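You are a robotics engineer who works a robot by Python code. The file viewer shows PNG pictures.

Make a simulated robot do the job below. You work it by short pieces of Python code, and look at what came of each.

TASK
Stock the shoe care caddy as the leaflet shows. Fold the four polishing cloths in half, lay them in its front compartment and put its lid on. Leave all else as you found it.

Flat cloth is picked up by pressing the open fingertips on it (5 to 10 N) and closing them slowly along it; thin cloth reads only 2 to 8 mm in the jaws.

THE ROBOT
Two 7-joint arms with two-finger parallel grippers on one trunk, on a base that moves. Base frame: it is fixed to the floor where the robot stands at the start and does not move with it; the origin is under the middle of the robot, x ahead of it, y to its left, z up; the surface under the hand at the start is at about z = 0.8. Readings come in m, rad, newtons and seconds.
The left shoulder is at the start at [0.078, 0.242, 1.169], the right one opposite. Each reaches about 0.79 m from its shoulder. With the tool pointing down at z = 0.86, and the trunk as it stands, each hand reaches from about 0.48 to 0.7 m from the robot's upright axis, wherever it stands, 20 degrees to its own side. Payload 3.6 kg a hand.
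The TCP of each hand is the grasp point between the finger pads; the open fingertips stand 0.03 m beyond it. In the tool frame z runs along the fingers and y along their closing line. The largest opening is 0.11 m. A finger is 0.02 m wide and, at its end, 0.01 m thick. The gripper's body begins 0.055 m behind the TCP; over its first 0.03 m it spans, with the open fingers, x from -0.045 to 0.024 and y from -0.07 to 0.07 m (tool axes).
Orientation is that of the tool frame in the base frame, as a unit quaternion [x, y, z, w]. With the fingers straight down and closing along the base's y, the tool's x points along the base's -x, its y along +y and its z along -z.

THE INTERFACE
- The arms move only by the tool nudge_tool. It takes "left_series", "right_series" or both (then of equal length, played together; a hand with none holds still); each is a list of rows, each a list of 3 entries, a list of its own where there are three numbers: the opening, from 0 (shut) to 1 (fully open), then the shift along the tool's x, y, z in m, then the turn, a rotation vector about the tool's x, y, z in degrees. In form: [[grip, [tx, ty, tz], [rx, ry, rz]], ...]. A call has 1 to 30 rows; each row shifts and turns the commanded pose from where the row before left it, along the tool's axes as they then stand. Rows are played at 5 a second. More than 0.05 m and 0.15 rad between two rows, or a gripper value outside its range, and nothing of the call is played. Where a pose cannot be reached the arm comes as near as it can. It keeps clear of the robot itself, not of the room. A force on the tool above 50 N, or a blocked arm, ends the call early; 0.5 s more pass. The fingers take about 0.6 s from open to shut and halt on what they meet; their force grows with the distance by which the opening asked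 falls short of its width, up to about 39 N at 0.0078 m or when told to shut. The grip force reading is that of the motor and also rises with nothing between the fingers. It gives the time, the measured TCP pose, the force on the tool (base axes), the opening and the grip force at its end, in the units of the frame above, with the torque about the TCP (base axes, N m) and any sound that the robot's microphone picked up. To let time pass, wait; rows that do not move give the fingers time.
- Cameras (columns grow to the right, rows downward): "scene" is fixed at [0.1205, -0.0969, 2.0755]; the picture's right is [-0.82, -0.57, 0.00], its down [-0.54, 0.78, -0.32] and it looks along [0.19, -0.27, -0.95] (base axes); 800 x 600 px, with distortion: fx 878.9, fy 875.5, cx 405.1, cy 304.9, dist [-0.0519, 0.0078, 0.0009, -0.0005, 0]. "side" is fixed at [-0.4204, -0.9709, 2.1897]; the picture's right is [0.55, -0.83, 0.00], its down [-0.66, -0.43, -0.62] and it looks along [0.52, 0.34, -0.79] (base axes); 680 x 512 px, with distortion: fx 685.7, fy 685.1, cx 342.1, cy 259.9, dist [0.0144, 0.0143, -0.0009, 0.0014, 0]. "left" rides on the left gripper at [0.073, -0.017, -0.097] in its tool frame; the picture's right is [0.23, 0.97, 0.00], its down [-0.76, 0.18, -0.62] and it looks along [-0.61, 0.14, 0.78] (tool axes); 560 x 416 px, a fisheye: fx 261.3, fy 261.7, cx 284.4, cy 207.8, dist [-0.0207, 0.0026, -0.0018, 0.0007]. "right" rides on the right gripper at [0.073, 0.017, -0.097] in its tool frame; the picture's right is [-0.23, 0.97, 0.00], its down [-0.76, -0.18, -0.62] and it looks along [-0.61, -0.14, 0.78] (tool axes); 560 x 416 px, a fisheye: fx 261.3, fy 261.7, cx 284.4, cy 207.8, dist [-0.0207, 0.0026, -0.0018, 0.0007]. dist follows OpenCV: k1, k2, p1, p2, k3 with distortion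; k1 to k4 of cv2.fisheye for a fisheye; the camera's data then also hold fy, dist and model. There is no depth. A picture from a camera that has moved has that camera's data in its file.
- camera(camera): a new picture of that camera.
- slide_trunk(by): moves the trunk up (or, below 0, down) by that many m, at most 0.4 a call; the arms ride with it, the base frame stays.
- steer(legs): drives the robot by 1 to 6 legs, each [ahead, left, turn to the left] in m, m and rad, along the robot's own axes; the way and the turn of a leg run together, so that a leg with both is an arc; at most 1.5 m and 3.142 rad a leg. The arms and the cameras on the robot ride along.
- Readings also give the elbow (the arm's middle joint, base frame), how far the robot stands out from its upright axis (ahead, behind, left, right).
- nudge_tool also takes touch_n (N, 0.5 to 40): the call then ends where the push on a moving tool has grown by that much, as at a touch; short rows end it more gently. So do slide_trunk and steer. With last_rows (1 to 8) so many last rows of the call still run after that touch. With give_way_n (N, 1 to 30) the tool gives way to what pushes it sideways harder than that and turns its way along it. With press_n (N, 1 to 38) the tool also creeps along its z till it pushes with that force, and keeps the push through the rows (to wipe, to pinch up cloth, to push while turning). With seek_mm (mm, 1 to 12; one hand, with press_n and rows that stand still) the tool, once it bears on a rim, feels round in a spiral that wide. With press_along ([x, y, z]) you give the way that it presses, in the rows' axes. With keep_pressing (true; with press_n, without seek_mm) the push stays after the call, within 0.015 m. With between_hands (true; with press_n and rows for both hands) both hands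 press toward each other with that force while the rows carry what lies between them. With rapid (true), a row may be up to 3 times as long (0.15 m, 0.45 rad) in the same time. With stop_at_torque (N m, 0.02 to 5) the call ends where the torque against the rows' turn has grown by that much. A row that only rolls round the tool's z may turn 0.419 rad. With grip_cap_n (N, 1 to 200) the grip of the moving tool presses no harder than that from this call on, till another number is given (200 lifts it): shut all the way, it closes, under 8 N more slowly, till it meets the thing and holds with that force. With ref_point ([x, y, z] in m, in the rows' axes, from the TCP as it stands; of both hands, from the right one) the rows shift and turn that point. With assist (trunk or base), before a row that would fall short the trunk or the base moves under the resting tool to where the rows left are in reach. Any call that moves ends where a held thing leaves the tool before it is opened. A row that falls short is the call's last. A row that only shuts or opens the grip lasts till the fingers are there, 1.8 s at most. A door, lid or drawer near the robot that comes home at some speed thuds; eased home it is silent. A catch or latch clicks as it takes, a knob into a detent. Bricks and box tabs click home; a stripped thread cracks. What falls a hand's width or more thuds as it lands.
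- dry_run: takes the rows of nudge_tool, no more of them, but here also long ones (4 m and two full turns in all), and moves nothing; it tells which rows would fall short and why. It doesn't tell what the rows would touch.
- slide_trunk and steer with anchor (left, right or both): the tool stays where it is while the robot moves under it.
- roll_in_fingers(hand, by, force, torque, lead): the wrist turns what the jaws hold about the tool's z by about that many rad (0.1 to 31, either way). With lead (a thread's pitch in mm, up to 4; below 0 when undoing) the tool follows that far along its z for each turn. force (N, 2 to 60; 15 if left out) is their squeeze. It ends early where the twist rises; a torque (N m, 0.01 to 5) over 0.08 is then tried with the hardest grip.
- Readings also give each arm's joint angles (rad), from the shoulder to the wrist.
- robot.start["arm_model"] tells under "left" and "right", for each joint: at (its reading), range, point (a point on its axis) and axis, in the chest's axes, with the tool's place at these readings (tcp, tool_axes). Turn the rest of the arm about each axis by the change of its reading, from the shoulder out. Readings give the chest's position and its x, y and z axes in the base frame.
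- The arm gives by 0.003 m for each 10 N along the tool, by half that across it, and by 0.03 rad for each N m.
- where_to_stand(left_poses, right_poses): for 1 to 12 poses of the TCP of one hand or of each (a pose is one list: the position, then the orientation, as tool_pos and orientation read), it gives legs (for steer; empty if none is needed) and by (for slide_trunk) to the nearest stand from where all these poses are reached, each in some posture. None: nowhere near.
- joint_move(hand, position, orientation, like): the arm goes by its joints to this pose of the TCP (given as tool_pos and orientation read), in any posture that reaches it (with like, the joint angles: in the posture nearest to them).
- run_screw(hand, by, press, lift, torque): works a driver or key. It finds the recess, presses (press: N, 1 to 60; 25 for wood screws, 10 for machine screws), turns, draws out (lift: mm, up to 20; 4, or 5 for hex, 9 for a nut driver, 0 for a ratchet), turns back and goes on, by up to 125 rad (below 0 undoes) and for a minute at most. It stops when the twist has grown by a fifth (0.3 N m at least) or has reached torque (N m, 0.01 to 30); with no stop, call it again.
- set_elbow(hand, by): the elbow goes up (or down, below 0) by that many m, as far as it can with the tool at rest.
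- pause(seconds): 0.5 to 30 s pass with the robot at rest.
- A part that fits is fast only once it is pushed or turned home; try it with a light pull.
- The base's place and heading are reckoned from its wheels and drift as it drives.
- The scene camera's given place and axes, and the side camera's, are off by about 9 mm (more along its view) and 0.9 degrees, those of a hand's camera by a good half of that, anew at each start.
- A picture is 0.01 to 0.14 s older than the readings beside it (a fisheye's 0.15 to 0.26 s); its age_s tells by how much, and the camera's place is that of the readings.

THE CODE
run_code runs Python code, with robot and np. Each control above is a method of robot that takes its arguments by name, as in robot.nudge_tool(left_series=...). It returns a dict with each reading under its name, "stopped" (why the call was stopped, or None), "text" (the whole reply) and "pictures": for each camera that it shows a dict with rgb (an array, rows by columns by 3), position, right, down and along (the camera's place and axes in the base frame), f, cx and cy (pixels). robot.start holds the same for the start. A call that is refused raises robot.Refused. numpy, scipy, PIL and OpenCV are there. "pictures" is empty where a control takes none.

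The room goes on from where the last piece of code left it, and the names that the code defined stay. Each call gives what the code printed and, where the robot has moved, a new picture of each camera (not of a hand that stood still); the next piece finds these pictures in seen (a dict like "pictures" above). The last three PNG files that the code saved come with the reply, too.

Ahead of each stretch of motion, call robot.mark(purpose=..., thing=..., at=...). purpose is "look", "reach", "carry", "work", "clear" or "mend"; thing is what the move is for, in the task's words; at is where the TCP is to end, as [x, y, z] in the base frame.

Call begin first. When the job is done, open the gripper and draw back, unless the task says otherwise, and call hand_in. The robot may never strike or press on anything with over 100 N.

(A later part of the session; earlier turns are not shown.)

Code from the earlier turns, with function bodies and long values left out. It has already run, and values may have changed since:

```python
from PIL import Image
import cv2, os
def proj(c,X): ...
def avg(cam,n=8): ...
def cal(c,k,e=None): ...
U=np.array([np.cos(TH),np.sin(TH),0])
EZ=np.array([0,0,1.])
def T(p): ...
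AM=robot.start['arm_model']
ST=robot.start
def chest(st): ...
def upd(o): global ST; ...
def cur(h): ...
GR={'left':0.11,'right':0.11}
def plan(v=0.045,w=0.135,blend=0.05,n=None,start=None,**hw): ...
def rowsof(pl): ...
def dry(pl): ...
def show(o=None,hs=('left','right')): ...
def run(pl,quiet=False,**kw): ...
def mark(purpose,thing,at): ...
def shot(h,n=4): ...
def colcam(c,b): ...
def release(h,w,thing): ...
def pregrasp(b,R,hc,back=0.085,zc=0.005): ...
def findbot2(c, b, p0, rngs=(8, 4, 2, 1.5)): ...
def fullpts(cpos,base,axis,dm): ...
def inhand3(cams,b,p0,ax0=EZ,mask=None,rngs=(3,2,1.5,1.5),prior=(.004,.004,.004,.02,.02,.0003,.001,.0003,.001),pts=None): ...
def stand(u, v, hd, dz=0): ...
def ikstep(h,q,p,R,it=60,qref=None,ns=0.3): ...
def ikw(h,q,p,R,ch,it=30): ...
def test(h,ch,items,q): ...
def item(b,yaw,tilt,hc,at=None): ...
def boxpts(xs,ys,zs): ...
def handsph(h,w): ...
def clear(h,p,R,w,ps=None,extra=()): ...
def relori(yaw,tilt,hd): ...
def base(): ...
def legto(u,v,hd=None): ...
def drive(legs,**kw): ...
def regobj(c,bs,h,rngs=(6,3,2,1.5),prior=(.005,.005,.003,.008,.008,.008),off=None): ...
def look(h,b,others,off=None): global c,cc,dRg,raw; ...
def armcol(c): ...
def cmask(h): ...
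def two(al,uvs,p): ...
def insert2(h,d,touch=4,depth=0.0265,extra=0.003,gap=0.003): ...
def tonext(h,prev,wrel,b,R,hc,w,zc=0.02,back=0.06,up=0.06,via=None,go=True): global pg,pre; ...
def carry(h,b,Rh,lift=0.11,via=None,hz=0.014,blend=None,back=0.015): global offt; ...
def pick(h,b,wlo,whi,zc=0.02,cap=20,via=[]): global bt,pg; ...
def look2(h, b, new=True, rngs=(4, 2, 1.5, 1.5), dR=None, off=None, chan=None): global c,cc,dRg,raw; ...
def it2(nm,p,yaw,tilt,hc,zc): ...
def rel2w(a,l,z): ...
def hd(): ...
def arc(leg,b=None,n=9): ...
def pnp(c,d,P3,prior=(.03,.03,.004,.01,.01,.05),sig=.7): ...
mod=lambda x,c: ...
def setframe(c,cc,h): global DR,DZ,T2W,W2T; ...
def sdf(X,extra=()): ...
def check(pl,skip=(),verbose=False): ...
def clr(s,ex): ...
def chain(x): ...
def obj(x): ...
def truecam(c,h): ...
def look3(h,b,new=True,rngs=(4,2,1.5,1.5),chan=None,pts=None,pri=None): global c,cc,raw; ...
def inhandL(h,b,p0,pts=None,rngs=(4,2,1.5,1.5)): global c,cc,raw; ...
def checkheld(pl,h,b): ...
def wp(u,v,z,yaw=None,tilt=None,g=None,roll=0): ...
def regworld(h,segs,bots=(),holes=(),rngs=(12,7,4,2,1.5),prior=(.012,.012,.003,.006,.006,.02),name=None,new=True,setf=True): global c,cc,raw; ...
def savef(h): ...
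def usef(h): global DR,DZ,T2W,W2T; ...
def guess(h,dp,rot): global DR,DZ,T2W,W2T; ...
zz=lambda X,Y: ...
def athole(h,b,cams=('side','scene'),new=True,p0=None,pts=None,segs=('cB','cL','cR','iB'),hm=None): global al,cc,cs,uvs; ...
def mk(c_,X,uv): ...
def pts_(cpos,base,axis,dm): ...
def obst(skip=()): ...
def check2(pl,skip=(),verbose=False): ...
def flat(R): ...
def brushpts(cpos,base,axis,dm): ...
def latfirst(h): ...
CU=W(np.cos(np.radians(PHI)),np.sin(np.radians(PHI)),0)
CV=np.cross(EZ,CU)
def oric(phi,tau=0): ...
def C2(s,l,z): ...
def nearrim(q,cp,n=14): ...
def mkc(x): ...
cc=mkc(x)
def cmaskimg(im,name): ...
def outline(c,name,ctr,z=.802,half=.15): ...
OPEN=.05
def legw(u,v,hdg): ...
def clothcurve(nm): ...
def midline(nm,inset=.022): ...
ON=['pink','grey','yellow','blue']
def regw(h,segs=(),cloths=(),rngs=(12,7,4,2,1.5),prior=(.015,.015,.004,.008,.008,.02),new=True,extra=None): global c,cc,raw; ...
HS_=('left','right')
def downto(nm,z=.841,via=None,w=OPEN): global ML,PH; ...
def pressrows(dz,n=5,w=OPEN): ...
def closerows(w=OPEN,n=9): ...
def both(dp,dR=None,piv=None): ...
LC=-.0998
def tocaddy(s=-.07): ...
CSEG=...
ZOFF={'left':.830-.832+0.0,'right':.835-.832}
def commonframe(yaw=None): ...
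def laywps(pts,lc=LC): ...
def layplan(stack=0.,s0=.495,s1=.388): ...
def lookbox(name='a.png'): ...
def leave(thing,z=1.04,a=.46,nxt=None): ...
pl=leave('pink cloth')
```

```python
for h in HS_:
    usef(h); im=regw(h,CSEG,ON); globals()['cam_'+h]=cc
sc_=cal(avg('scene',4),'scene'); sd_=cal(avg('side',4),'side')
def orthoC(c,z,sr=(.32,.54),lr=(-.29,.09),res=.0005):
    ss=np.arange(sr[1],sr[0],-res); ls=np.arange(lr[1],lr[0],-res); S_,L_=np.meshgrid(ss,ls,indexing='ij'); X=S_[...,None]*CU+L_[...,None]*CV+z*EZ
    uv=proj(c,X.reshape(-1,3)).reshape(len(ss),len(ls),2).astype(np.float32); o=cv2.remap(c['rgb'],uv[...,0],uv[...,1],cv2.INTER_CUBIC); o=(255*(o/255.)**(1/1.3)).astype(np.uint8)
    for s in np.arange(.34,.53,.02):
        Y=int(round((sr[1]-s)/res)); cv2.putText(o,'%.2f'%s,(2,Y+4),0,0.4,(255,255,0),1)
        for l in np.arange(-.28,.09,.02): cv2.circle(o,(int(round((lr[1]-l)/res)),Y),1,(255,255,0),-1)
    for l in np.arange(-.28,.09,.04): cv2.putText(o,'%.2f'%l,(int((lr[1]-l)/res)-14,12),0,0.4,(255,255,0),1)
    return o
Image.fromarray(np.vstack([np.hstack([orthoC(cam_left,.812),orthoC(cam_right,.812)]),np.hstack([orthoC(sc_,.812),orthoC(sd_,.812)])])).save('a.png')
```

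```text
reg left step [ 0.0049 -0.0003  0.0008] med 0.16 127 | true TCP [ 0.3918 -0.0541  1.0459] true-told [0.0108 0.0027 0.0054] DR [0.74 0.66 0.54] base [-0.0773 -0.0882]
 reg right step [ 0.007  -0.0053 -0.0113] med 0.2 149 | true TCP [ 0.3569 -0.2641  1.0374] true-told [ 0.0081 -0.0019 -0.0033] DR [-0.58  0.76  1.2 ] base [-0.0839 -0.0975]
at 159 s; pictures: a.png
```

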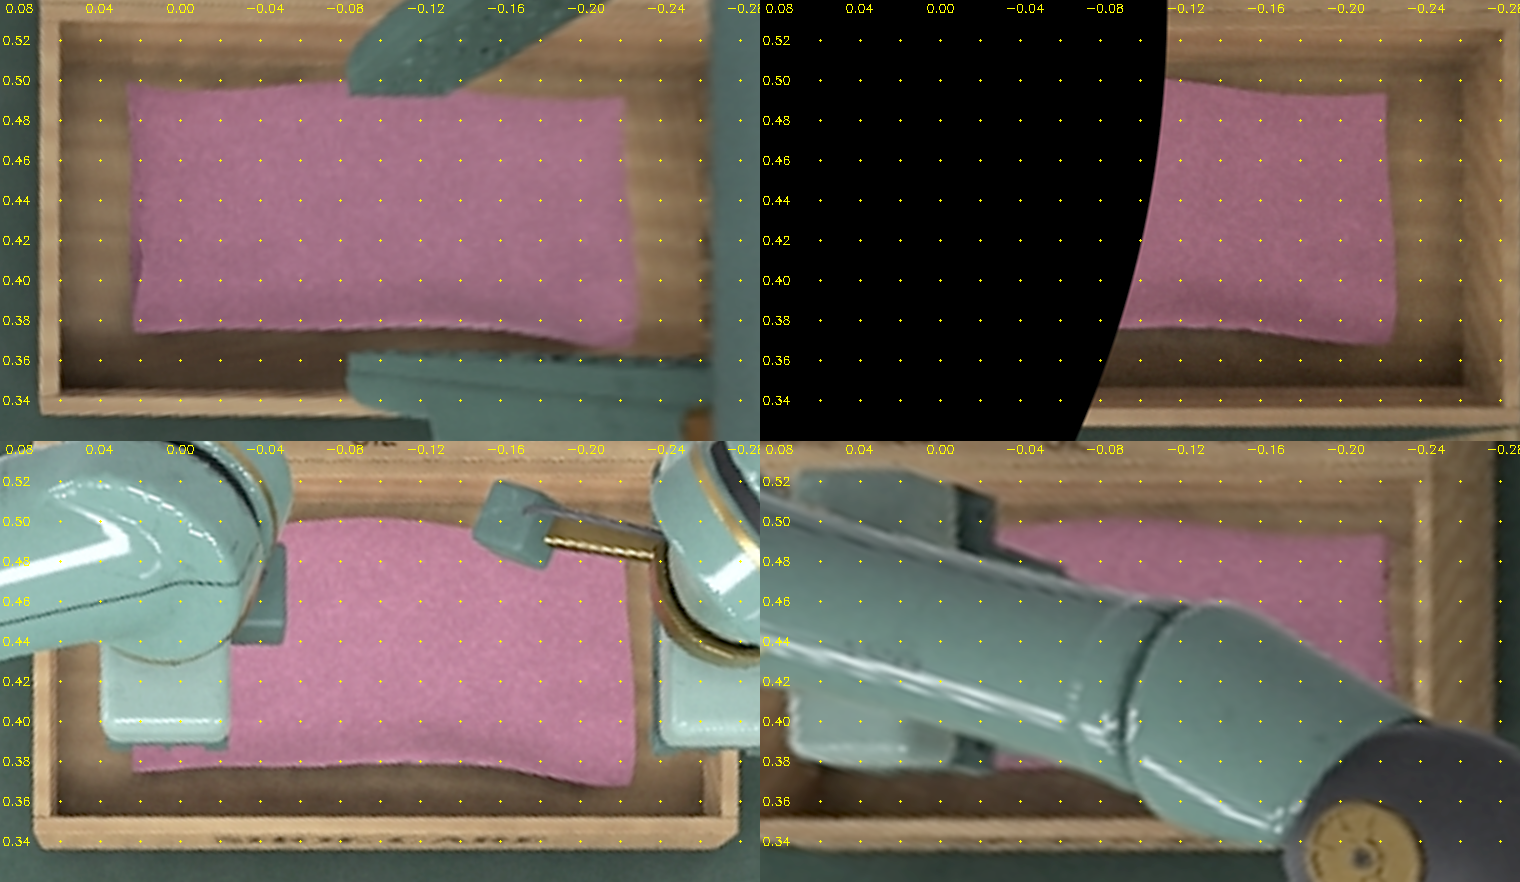

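```python
ML=midline('grey',.02); print({h:T(ML[h]) for h in ML})
ch=stand(.105,.178,-2.5)
for h in HS_:
    test(h,ch,[('hi',ML[h]+EZ*.2-U*.08,oric(-2.4)),('mid',ML[h]+EZ*.1,oric(-2.4)),('dn',ML[h]+EZ*.028,oric(-2.4))],ST[h+'_joint angles'])
legs=[]
for h in HS_: usef(h); legs.append(legw(.105,.178,-2.5))
print(legs); leg=list(np.mean(legs,0)); print(arc(leg).round(3))
```

```text
{'left': array([0.7285, 0.2833, 0.8   ]), 'right': array([0.7193, 0.0713, 0.8   ])}
hi       e 0.0000 mg 0.62 [ 1.76  0.49 -1.54  1.54  2.24 -1.98  0.13] elb [0.49 0.53 1.18] d 0.472
mid      e 0.0000 mg 0.68 [ 1.51  0.28 -1.41  1.    1.93 -1.87 -0.26] elb [0.5  0.46 1.11] d 0.554
dn       e 0.0000 mg 0.62 [ 1.38  0.21 -1.37  0.87  1.76 -1.73 -0.4 ] elb [0.49 0.44 1.07] d 0.569
hi       e 0.0000 mg 0.76 [ 1.88  0.36 -1.72  1.47 -1.98  1.8  -1.04] elb [ 0.47 -0.16  1.21] d 0.485
mid      e 0.0000 mg 0.53 [ 1.68  0.13 -1.78  0.89 -1.97  1.64 -1.31] elb [ 0.49 -0.09  1.15] d 0.567
dn       e 0.0000 mg 0.46 [ 1.53  0.06 -1.78  0.73 -1.98  1.52 -1.33] elb [ 0.48 -0.07  1.1 ] d 0.581
[[0.15553339157892138, 0.28284370089077215, 0.10821931966237902], [0.16282954509335118, 0.2918467811068532, 0.09674252387865612]]
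[[-0.088 -0.086 -9.243]
 [-0.063 -0.054 -8.509]
 [-0.038 -0.021 -7.775]
 [-0.014  0.012 -7.042]
 [ 0.01   0.045 -6.308]
 [ 0.033  0.079 -5.574]
 [ 0.057  0.113 -4.84 ]
 [ 0.079  0.147 -4.106]
 [ 0.101  0.182 -3.372]]
at 159 s; pictures: none, as the robot has not moved
```

```python
mark('reach','grey polishing cloth',ML['right']+EZ*.04); drive([[float(x) for x in leg]])
ims=[]
for h in HS_: usef(h); ims.append(regw(h,['tabF','tabB','cL','iL','foot'],ON))
Image.fromarray(np.vstack(ims)).save('a.png')
```

```text
t 161.4 stopped: None
  left T [0.5579 0.2496 1.0407] F [-0.4, 0.1, 0.0] Tq [-0.02, -0.06, 0.0] w 0.05 gf 0.0 elb [0.472 0.528 1.21 ] q [1.857, 0.536, -1.541, 1.855, 2.351, -1.988, 0.408]
  right T [0.5486 0.0419 1.0407] F [-0.2, 0.0, 0.1] Tq [-0.01, -0.03, -0.01] w 0.0504 gf 0.0 elb [ 0.433 -0.222  1.215] q [1.88, 0.531, -1.571, 1.841, -2.073, 1.97, -0.902]
 base [0.0952 0.1693 0.    ] -3.0 [0.2091, 0.0869, 1.1756] [0.52, 0.3, 0.44, 0.43]
 reg left step [-0.0054  0.0025 -0.0007] med 0.24 190 | true TCP [0.5622 0.2557 1.0463] true-told [0.0043 0.0061 0.0056] DR [-0.09 -0.09  0.56] base [0.1003 0.1709]
 reg right step [0.005  0.0047 0.0022] med 0.37 124 | true TCP [0.554  0.0484 1.0403] true-told [ 0.0055  0.0065 -0.0004] DR [-0.84  1.12  0.54] base [0.0994 0.1714]
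at 161 s; pictures: scene, right, left, side, a.png
```

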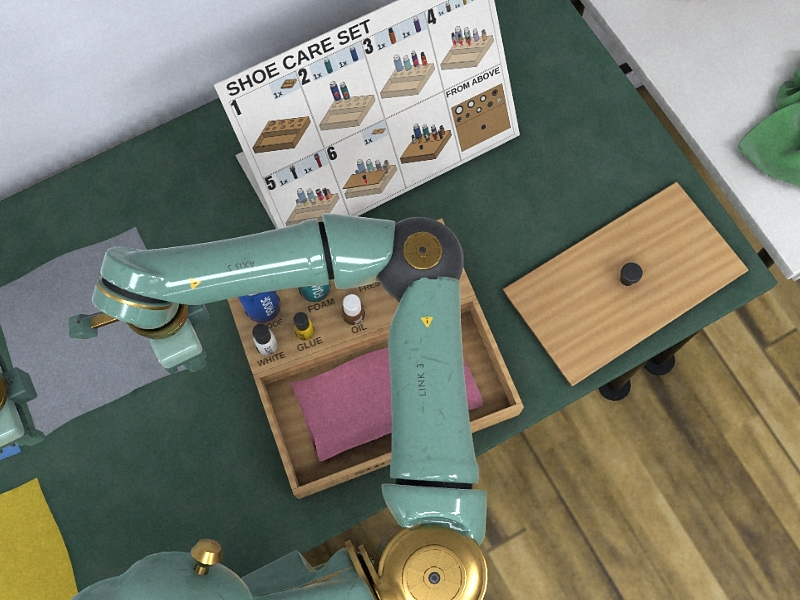

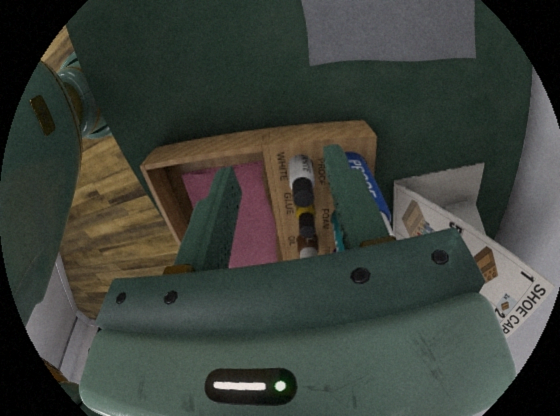

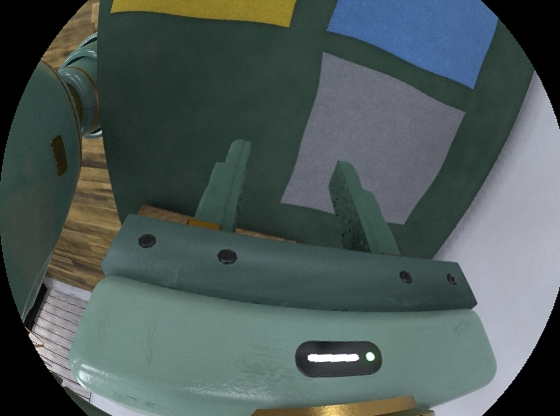

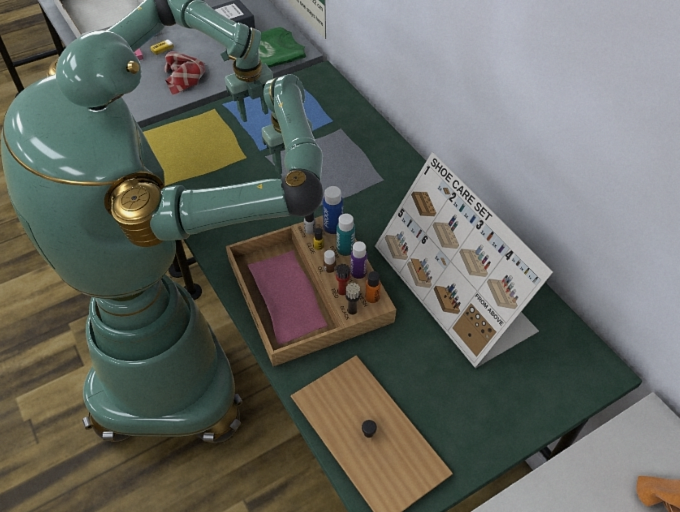

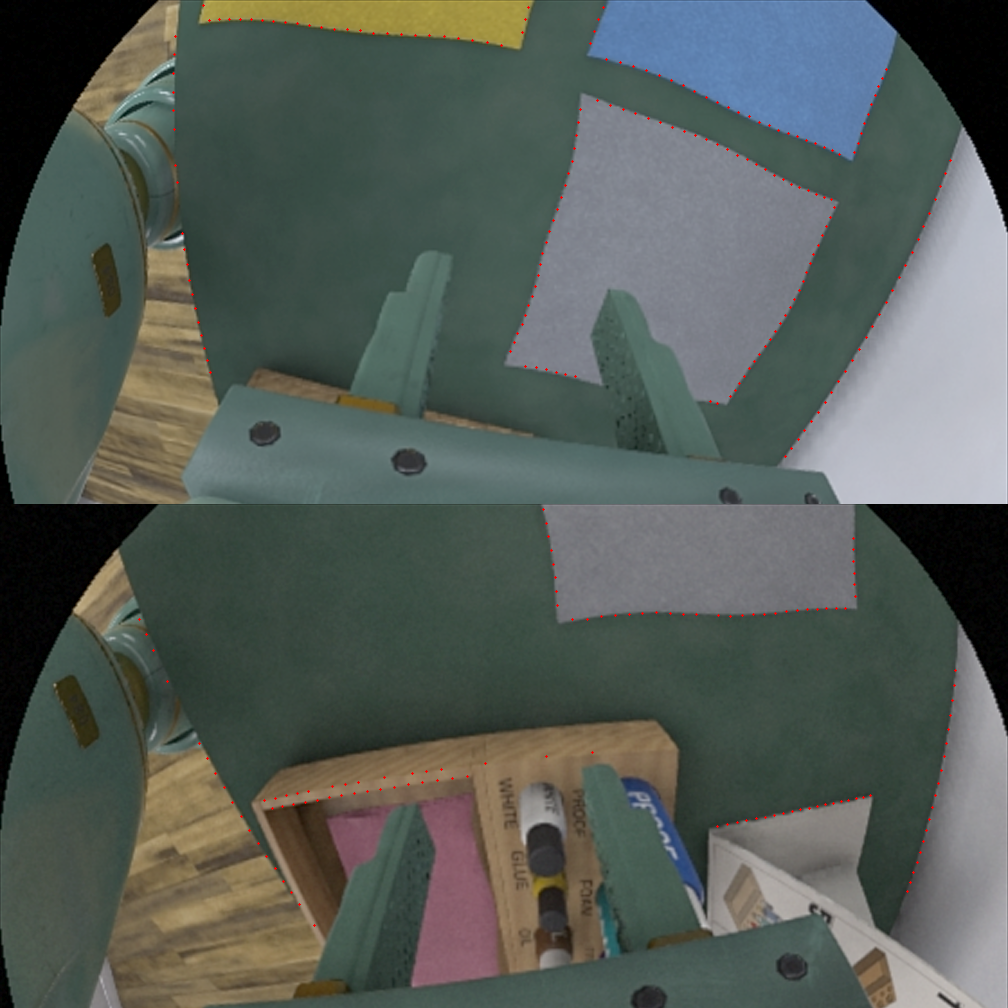

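```python
pl=downto('grey',via=lambda h,p:[(W2T(p+EZ*.09-U*.015),DR.T@oric(PH),OPEN)]); print(check2(pl)); dry(pl)
pl_=downto('grey',z=.826,via=lambda h,p:[(W2T(p+EZ*.09-U*.015),DR.T@oric(PH),OPEN)]); print(check2(pl_)); dry(pl_)
```

```text
check left 9 rows; near {'table': 0.008} ik err 0.0000 margin 0.54
 check right 9 rows; near {'table': 0.008} ik err 0.0000 margin 0.44
0.008
every row is in reach
 check left 9 rows; near {'table': -0.007} ik err 0.0000 margin 0.55
 check right 9 rows; near {'table': -0.007, 'PROOF': 0.037} ik err 0.0000 margin 0.41
-0.007
every row is in reach
at 161 s; pictures: scene, side
```

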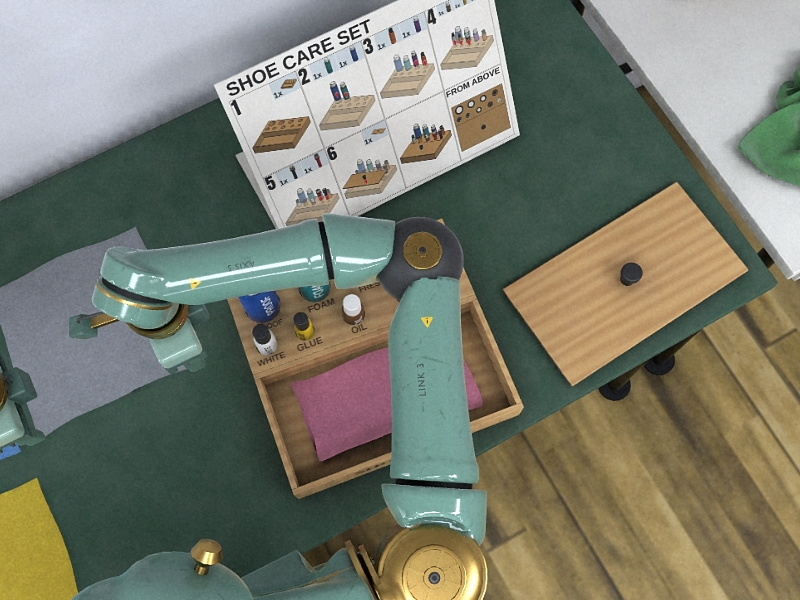

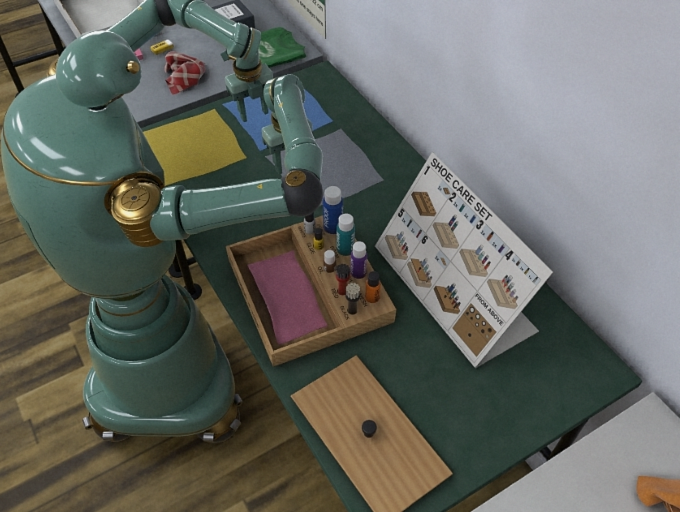

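```python
mark('reach','grey polishing cloth',pl['right'][-1][0]); run(pl)
ims=[]
for h in HS_: usef(h); ims.append(regw(h,['tabF','tabB','cL','foot'],ON)); print(h,'off',T(T2W(cur(h)[0])-ML[h]))
Image.fromarray(np.vstack(ims)).save('a.png')
```

```text
t 163.7 stopped: None
  | left joints allow a turn about the tool's z of: [2.443, -3.491]
  | right joints allow a turn about the tool's z of: [4.538, -1.571]
  left T [0.7244 0.2761 0.8348] F [0.0, 0.2, 0.0] Tq [-0.02, 0.0, 0.0] w 0.05 gf 0.2 elb [0.484 0.428 1.079] q [1.41, 0.208, -1.429, 0.819, 1.806, -1.693, -0.447]
  right T [0.7144 0.0634 0.8407] F [-0.1, -0.4, 0.5] Tq [0.05, -0.02, 0.0] w 0.0504 gf 0.1 elb [ 0.466 -0.073  1.102] q [1.51, 0.037, -1.676, 0.668, -2.072, 1.562, -1.379]
  err left [-0.0001  0.0005 -0.0006] [-0.09 -0.09 -0.15]
  err right [ 0.0003  0.0001 -0.0007] [-0.15  0.2  -0.17]
 reg left step [-0.0052  0.0006  0.0016] med 0.34 72 | true TCP [0.7234 0.2853 0.8414] true-told [-0.001   0.0092  0.0066] DR [ 0.33 -0.41  0.57] base [0.0953 0.1723]
left off [-0.0051  0.002   0.0414]
 reg right step [-0.0053 -0.003   0.0013] med 0.28 37 | true TCP [0.7154 0.0683 0.8414] true-told [0.0011 0.0049 0.0007] DR [-1.04  0.82  0.92] base [0.0946 0.1642]
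right off [-0.0039 -0.0031  0.0414]
at 164 s; pictures: scene, right, left, side, a.png
```

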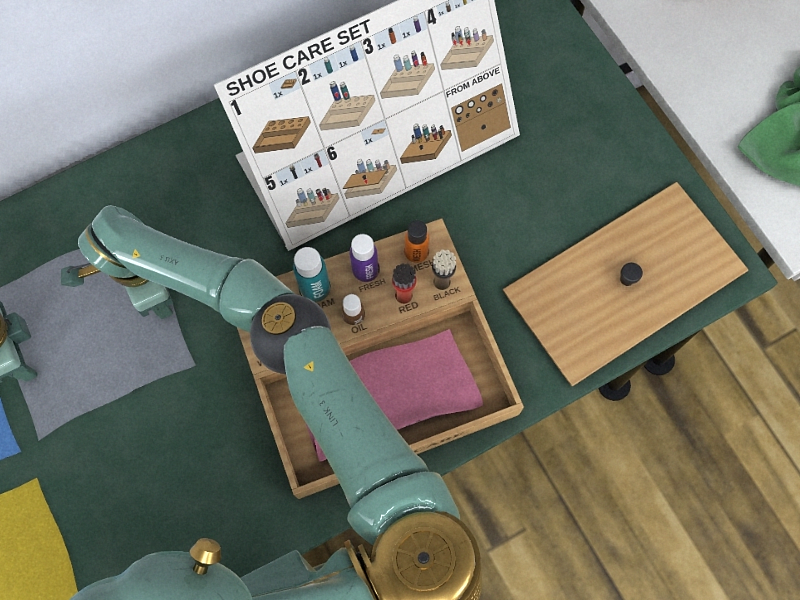

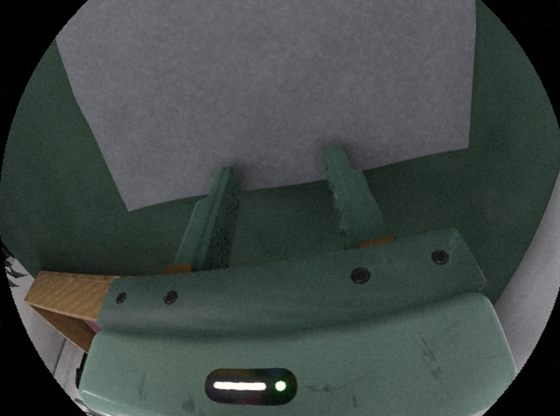

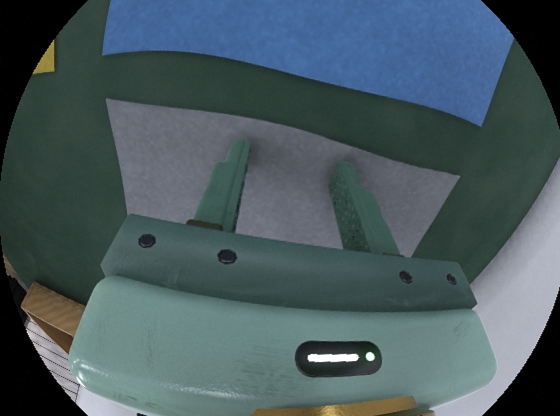

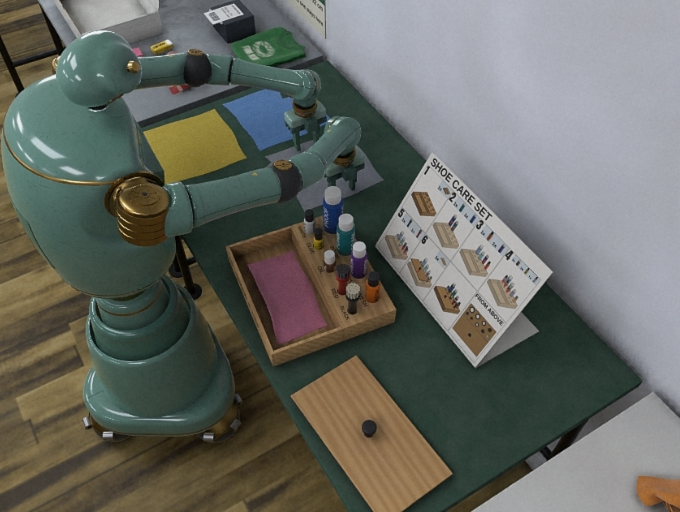

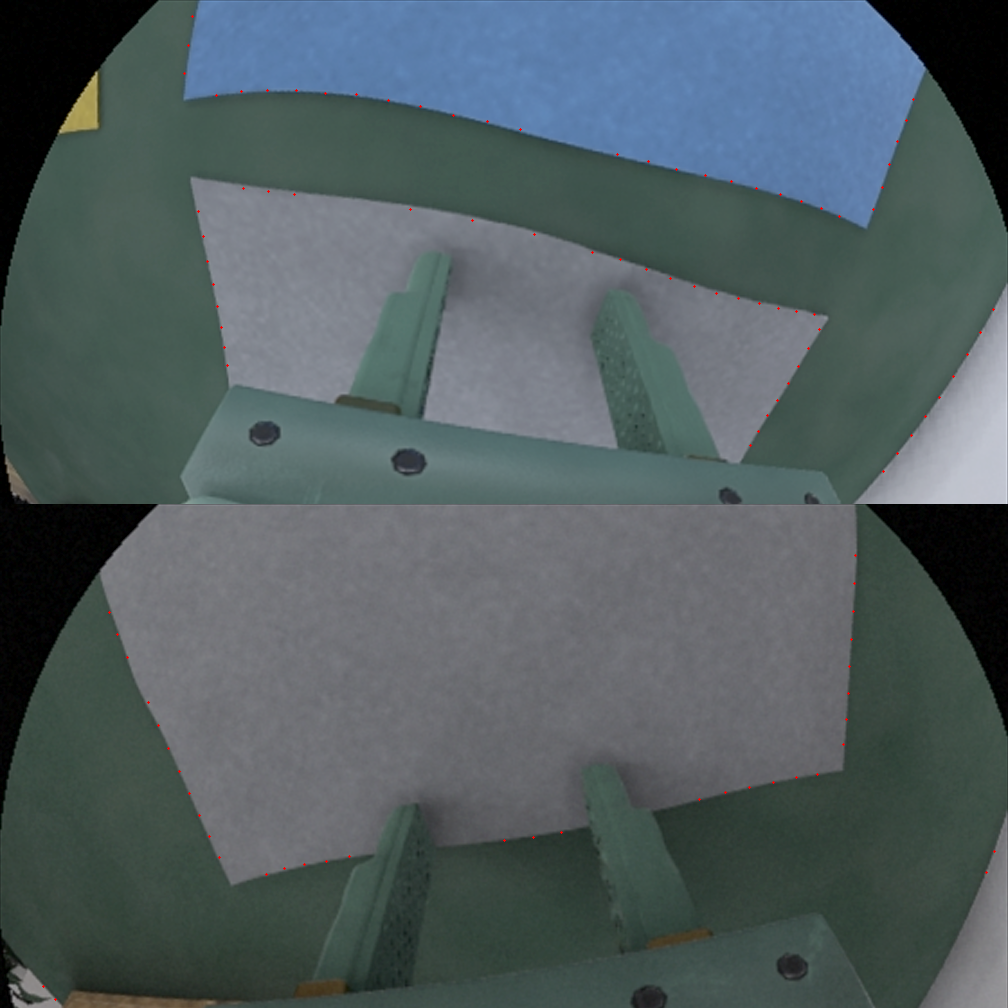

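```python
print(robot.dry_run(**pressrows(.016,1))['text'])
for h in HS_:
    usef(h); q,e,mg,ps=ikw(h,ST[h+'_joint angles'],W2T(ML[h]+EZ*.025),cur(h)[1],chest(ST),40); print(h,q.round(2),e,mg,np.linalg.norm(ps[5]-ps[1]),AM[h]['lo'][3])
```

```text
every row is in reach
left [ 1.37  0.15 -1.38  0.69  1.74 -1.67 -0.53] 4.887676900888375e-09 0.5467796434512666 0.5840247894924206 0.03491
right [ 1.49 -0.04 -1.72  0.52 -2.    1.51 -1.44] 6.990130155954e-08 0.3651620091888542 0.5946858306577517 0.03491
at 164 s; pictures: scene, side
```

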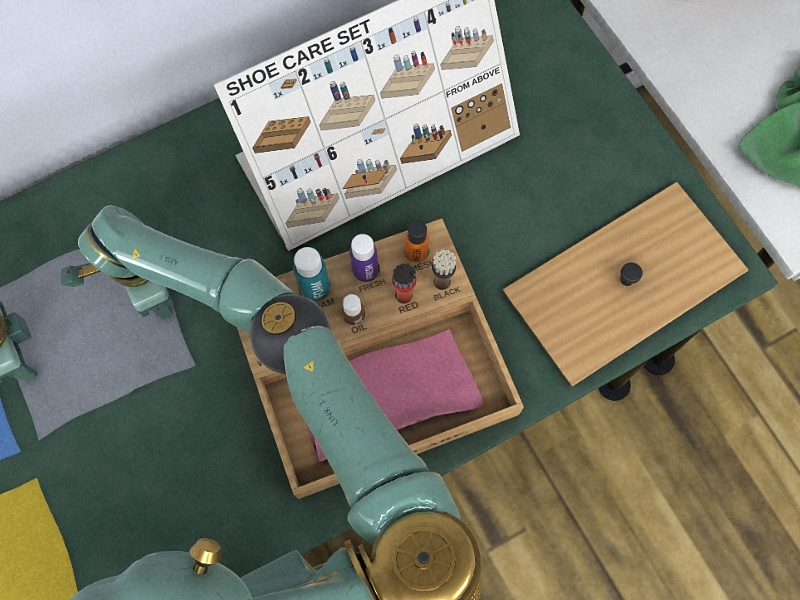

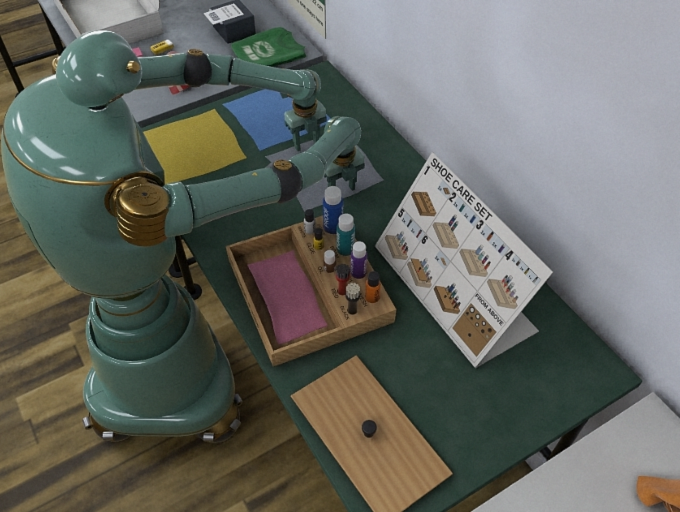

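```python
mark('work','grey polishing cloth',ML['right']+EZ*.033)
o=upd(robot.nudge_tool(**pressrows(.006),press_n=7)); show(o)
for h in HS_: usef(h); print(h,'off',T(T2W(cur(h)[0])-ML[h]))
```

```text
t 165.2 stopped: None
  | left joints allow a turn about the tool's z of: [2.443, -3.491]
  | right joints allow a turn about the tool's z of: [4.538, -1.571]
  left T [0.7283 0.2746 0.8298] F [-3.4, 4.0, 6.9] Tq [0.13, 0.09, 0.02] w 0.05 gf 0.0 elb [0.484 0.414 1.078] q [1.407, 0.162, -1.421, 0.726, 1.796, -1.681, -0.497]
  right T [0.7165 0.0665 0.8341] F [-2.0, -1.2, 5.1] Tq [0.01, 0.19, 0.04] w 0.0504 gf 0.5 elb [ 0.464 -0.058  1.097] q [1.494, -0.014, -1.676, 0.571, -2.059, 1.553, -1.428]
left off [-0.0011  0.0006  0.0364]
right off [-0.0018  0.      0.0348]
at 165 s; pictures: scene, right, left, side
```

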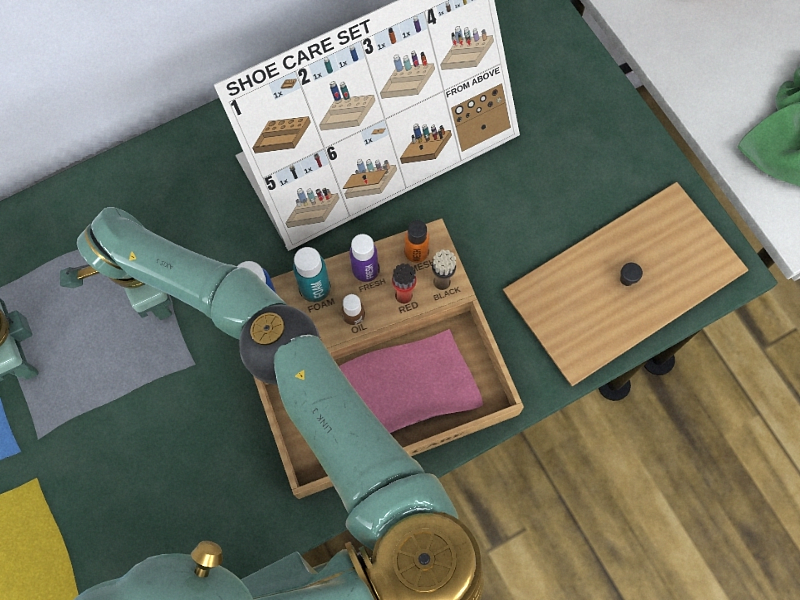

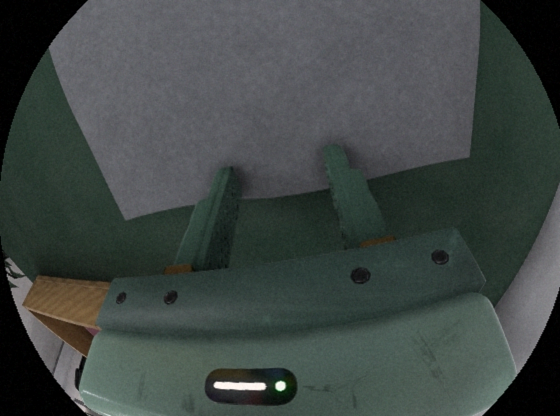

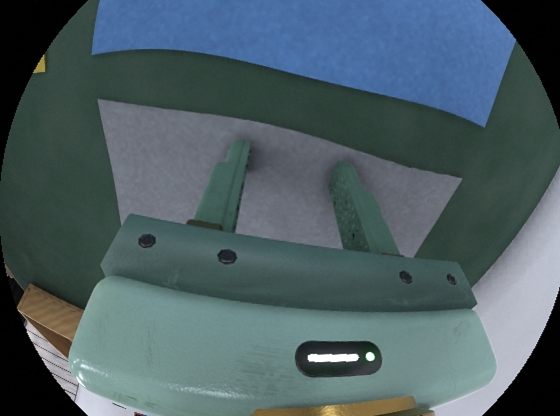

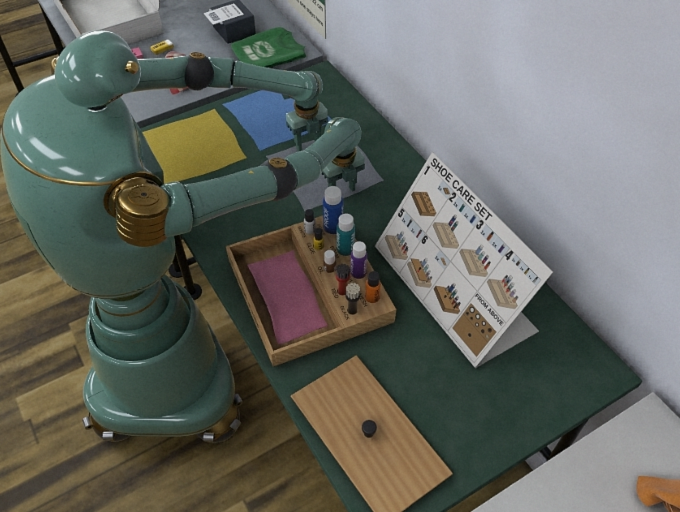

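```python
o=upd(robot.nudge_tool(left_series=closerows(),right_series=closerows(),press_n=7,grip_cap_n=200)); GR['left']=GR['right']=0.; show(o)
def liftplan(z=1.04,a=.46):
    sp=np.linalg.norm((cur('left')[0]-cur('right')[0])[:2]); hw={}
    for h,sg in(('left',1),('right',-1)):
        tp,tR=cur(h); hw[h]=[(tp+EZ*.15,tR,None),(rel2w(a,sg*sp/2,z+ZOFF[h]),oric(hd()),None)]
    return plan(v=.028,blend=.06,**hw)
print(ZOFF); pl=liftplan(); print(check2(pl)); dry(pl)
```

```text
t 169.3 stopped: None
  | left joints allow a turn about the tool's z of: [2.443, -3.491]
  | right joints allow a turn about the tool's z of: [4.538, -1.571]
  left T [0.7296 0.274  0.8296] F [0.8, -1.1, 8.6] Tq [0.0, -0.02, 0.0] w 0.0023 gf 38.5 elb [0.483 0.415 1.077] q [1.405, 0.162, -1.419, 0.726, 1.789, -1.674, -0.496]
  right T [0.7177 0.0675 0.8338] F [-1.6, 0.7, 7.1] Tq [-0.01, 0.07, -0.01] w 0.0023 gf 39.1 elb [ 0.463 -0.055  1.097] q [1.492, -0.023, -1.676, 0.552, -2.054, 1.552, -1.435]
{'left': -0.0020000000000000018, 'right': 0.0030000000000000027}
 check left 14 rows; near {'table': 0.014} ik err 0.0000 margin 0.51
 check right 14 rows; near {'table': 0.012} ik err 0.0000 margin 0.39
0.012
every row is in reach
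at 169 s; pictures: scene, right, left, side
```

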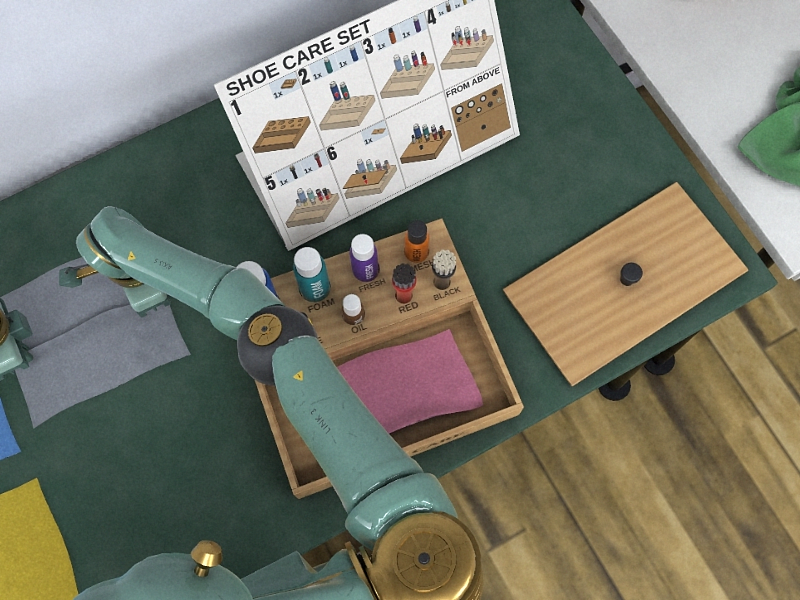

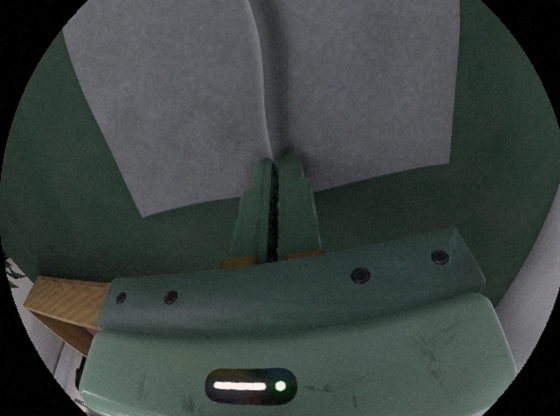

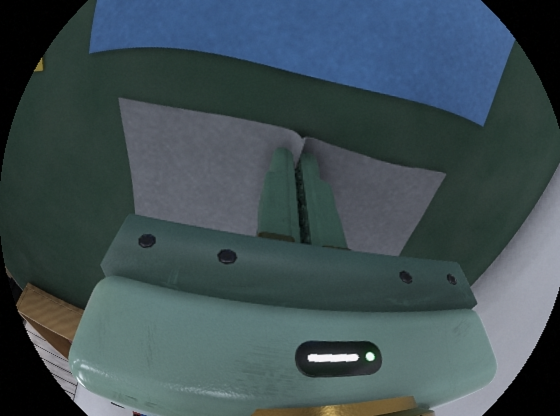

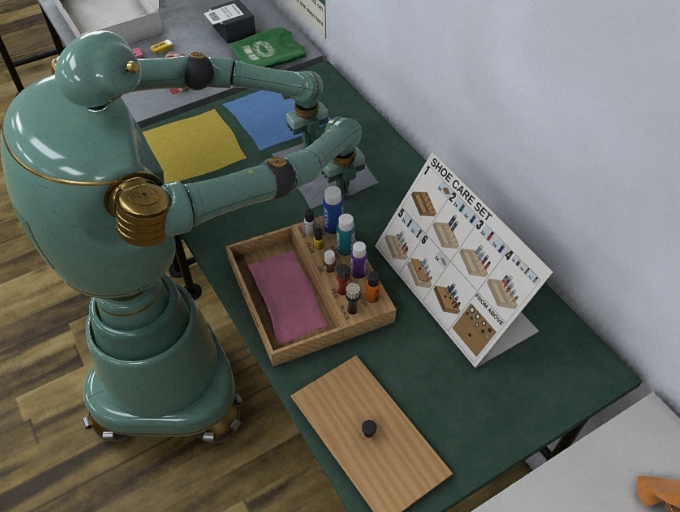

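```python
pl=liftplan(1.055,.45); print(check2(pl)); r_=robot.dry_run(**rowsof(pl))['text']; print(r_)
if 'every row' in r_:
    mark('work','grey polishing cloth',pl['right'][-1][0]); run(pl); ON.remove('grey'); leg=tocaddy()
```

```text
check left 14 rows; near {'table': 0.014} ik err 0.0000 margin 0.46
 check right 14 rows; near {'table': 0.012} ik err 0.0000 margin 0.40
0.012
every row is in reach
t 172.6 stopped: None
  | left joints allow a turn about the tool's z of: [4.014, -3.491]
  | right joints allow a turn about the tool's z of: [4.363, -2.094]
  left T [0.5505 0.2503 1.0493] F [-0.2, -0.4, 0.0] Tq [-0.01, 0.03, 0.0] w 0.0023 gf 37.8 elb [0.471 0.527 1.212] q [1.857, 0.538, -1.515, 1.871, 2.395, -2.03, 0.445]
  right T [0.5385 0.0403 1.0548] F [-0.2, 0.0, 0.2] Tq [0.06, -0.05, -0.01] w 0.0023 gf 39.2 elb [ 0.427 -0.228  1.228] q [1.923, 0.552, -1.576, 1.881, -2.025, 1.96, -0.878]
  err left [ 0.0005  0.0013 -0.0037] [ 0.04  0.16 -0.29]
  err right [-0.0006 -0.0021 -0.0032] [ 0.28 -0.24 -0.03]
[-0.15397604581558044, -0.2766076538930165, -0.09869968740630197] [[ 0.095  0.169 -2.998]
 [ 0.052  0.103 -4.412]
 [ 0.008  0.037 -5.826]
 [-0.038 -0.027 -7.239]
 [-0.086 -0.09  -8.653]]
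at 173 s; pictures: scene, right, left, side
```

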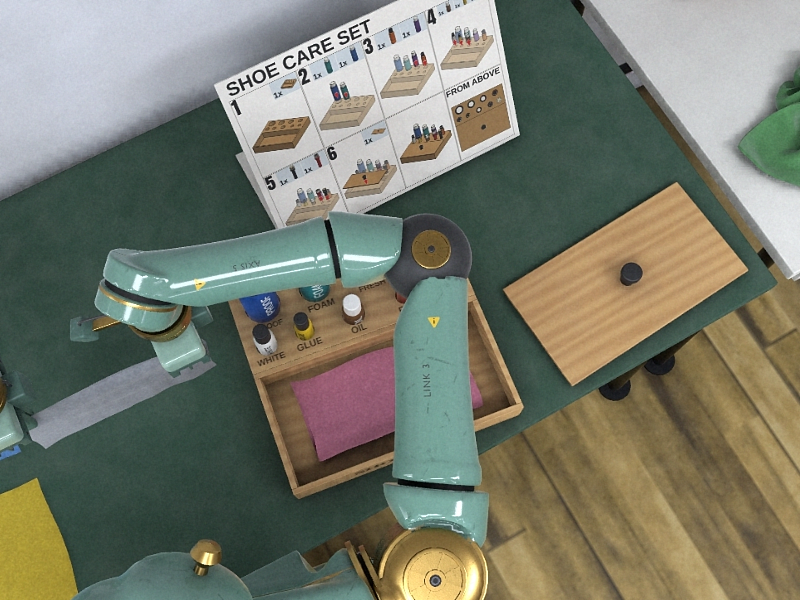

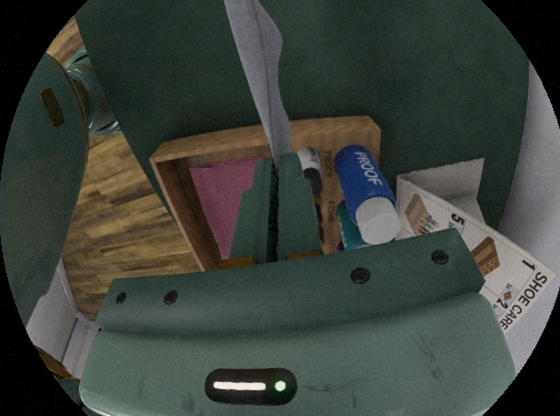

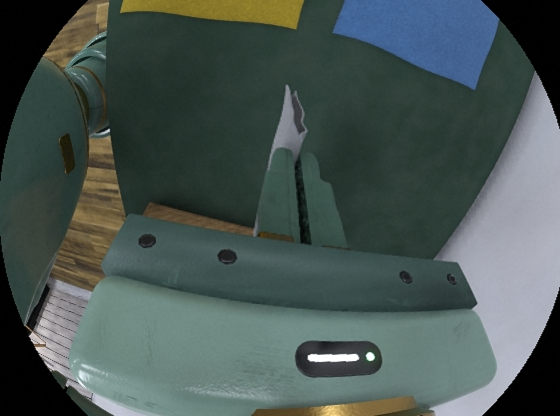

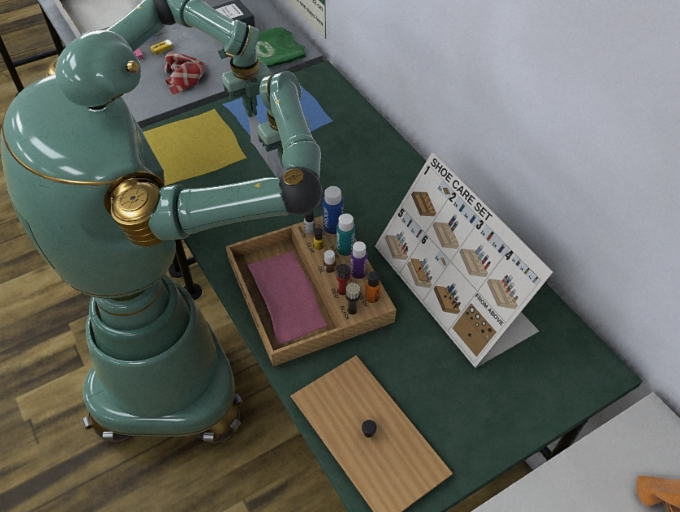

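```python
mark('carry','grey polishing cloth',C2(.388,LC-.105,.855)); drive([leg])
ims=[]
for h in HS_: usef(h); ims.append(regw(h,CSEG,ON))
Image.fromarray(np.vstack(ims)).save('a.png')
CF=commonframe()
```

```text
t 175.5 stopped: None
  left T [ 0.3747 -0.0627  1.0492] F [-0.4, -0.4, -0.1] Tq [-0.01, 0.02, 0.04] w 0.0023 gf 37.8 elb [0.323 0.221 1.212] q [1.857, 0.538, -1.515, 1.871, 2.393, -2.03, 0.445]
  right T [ 0.3427 -0.27    1.0548] F [0.3, 0.6, 0.3] Tq [-0.04, 0.0, 0.02] w 0.0023 gf 38.9 elb [ 0.206 -0.526  1.228] q [1.923, 0.552, -1.576, 1.881, -2.025, 1.96, -0.88]
 base [-0.0865 -0.0971  0.    ] -8.9 [-0.0715, -0.0848, 1.1766] [0.51, 0.29, 0.44, 0.44]
 reg left step [ 0.0138  0.005  -0.0024] med 0.18 153 | true TCP [ 0.3891 -0.053   1.054 ] true-told [0.0144 0.0098 0.0048] DR [0.29 0.92 0.76] base [-0.0716 -0.0935]
 reg right step [ 0.0032  0.0055 -0.0045] med 0.15 132 | true TCP [ 0.3529 -0.2652  1.0506] true-told [ 0.0102  0.0048 -0.0042] DR [-0.9   0.52  1.15] base [-0.0797 -0.1009]
 spacing 0.2097 mid s,l 0.3897 -0.1053 yaw 0.96
at 176 s; pictures: scene, right, left, side, a.png
```

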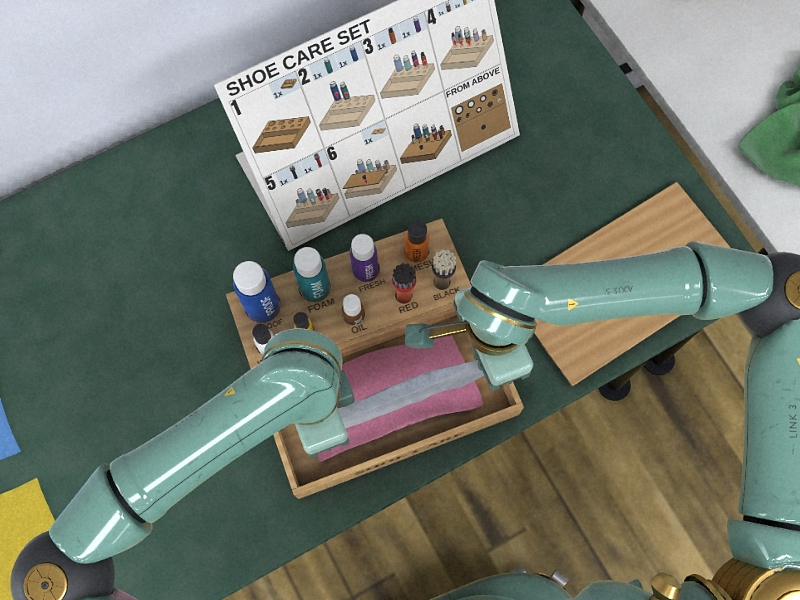

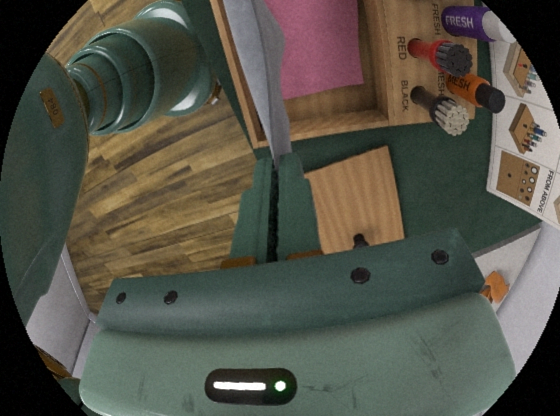

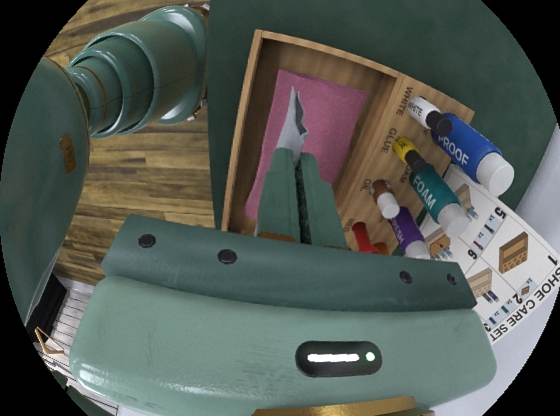

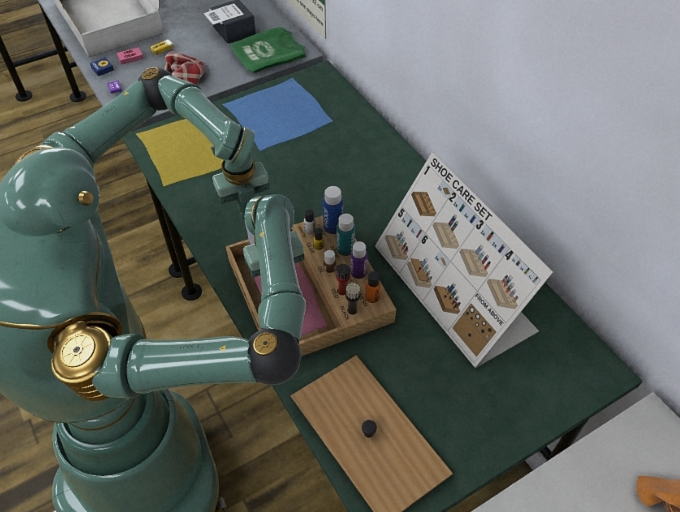

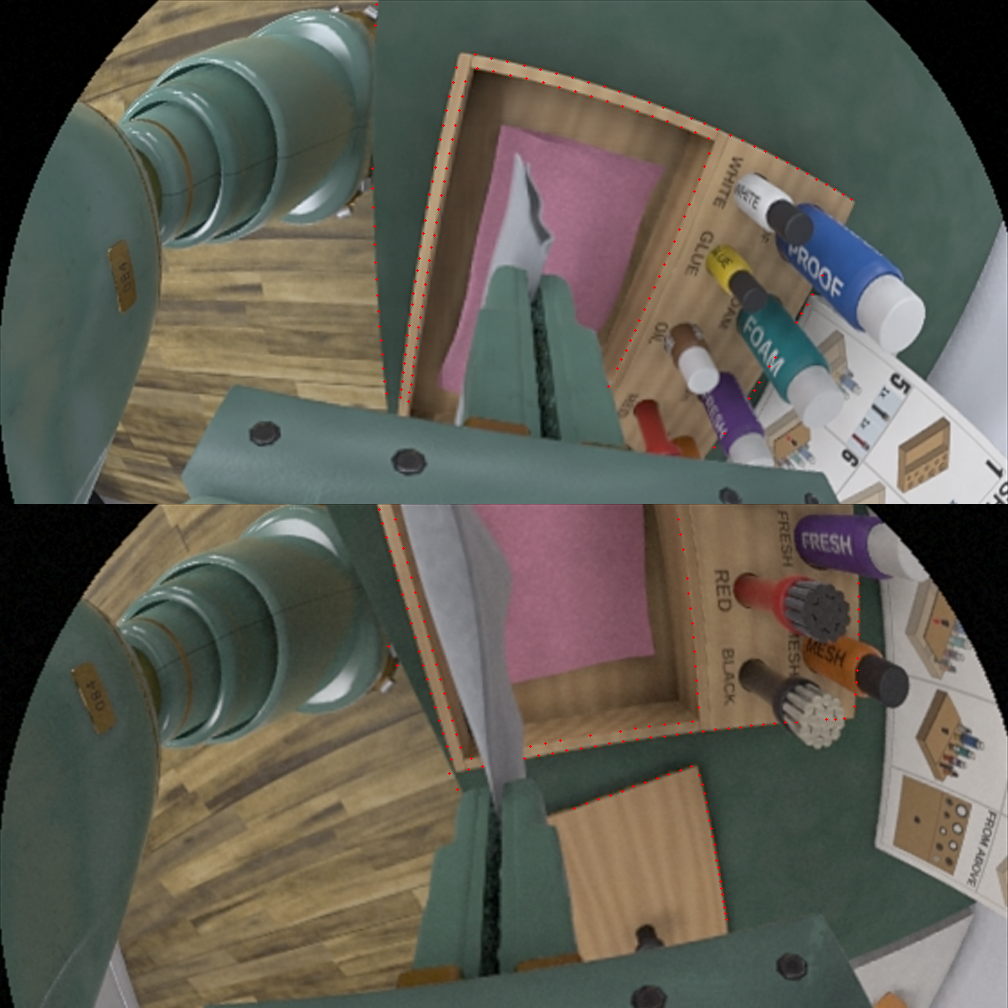

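```python
pl=layplan(.005); print(check2(pl)); dry(pl)
for h in HS_:
    usef(h); p,R,g=pl[h][-1]; f=T2W(p+R[:,2]*.03); print(h,'tip end s,l,z',round(f@CU,4),round(f@CV,4),round(f[2],4))
```

```text
check left 20 rows; near {'table': 0.018, 'WHITE': 0.031, 'GLUE': 0.037} ik err 0.0000 margin 0.46
 check right 20 rows; near {'table': 0.014, 'RED': 0.029, 'BLACK': 0.024} ik err 0.0000 margin 0.33
0.014
every row is in reach
left tip end s,l,z 0.3915 0.0078 0.8278
right tip end s,l,z 0.3845 -0.2074 0.8238
at 177 s; pictures: scene, side
```

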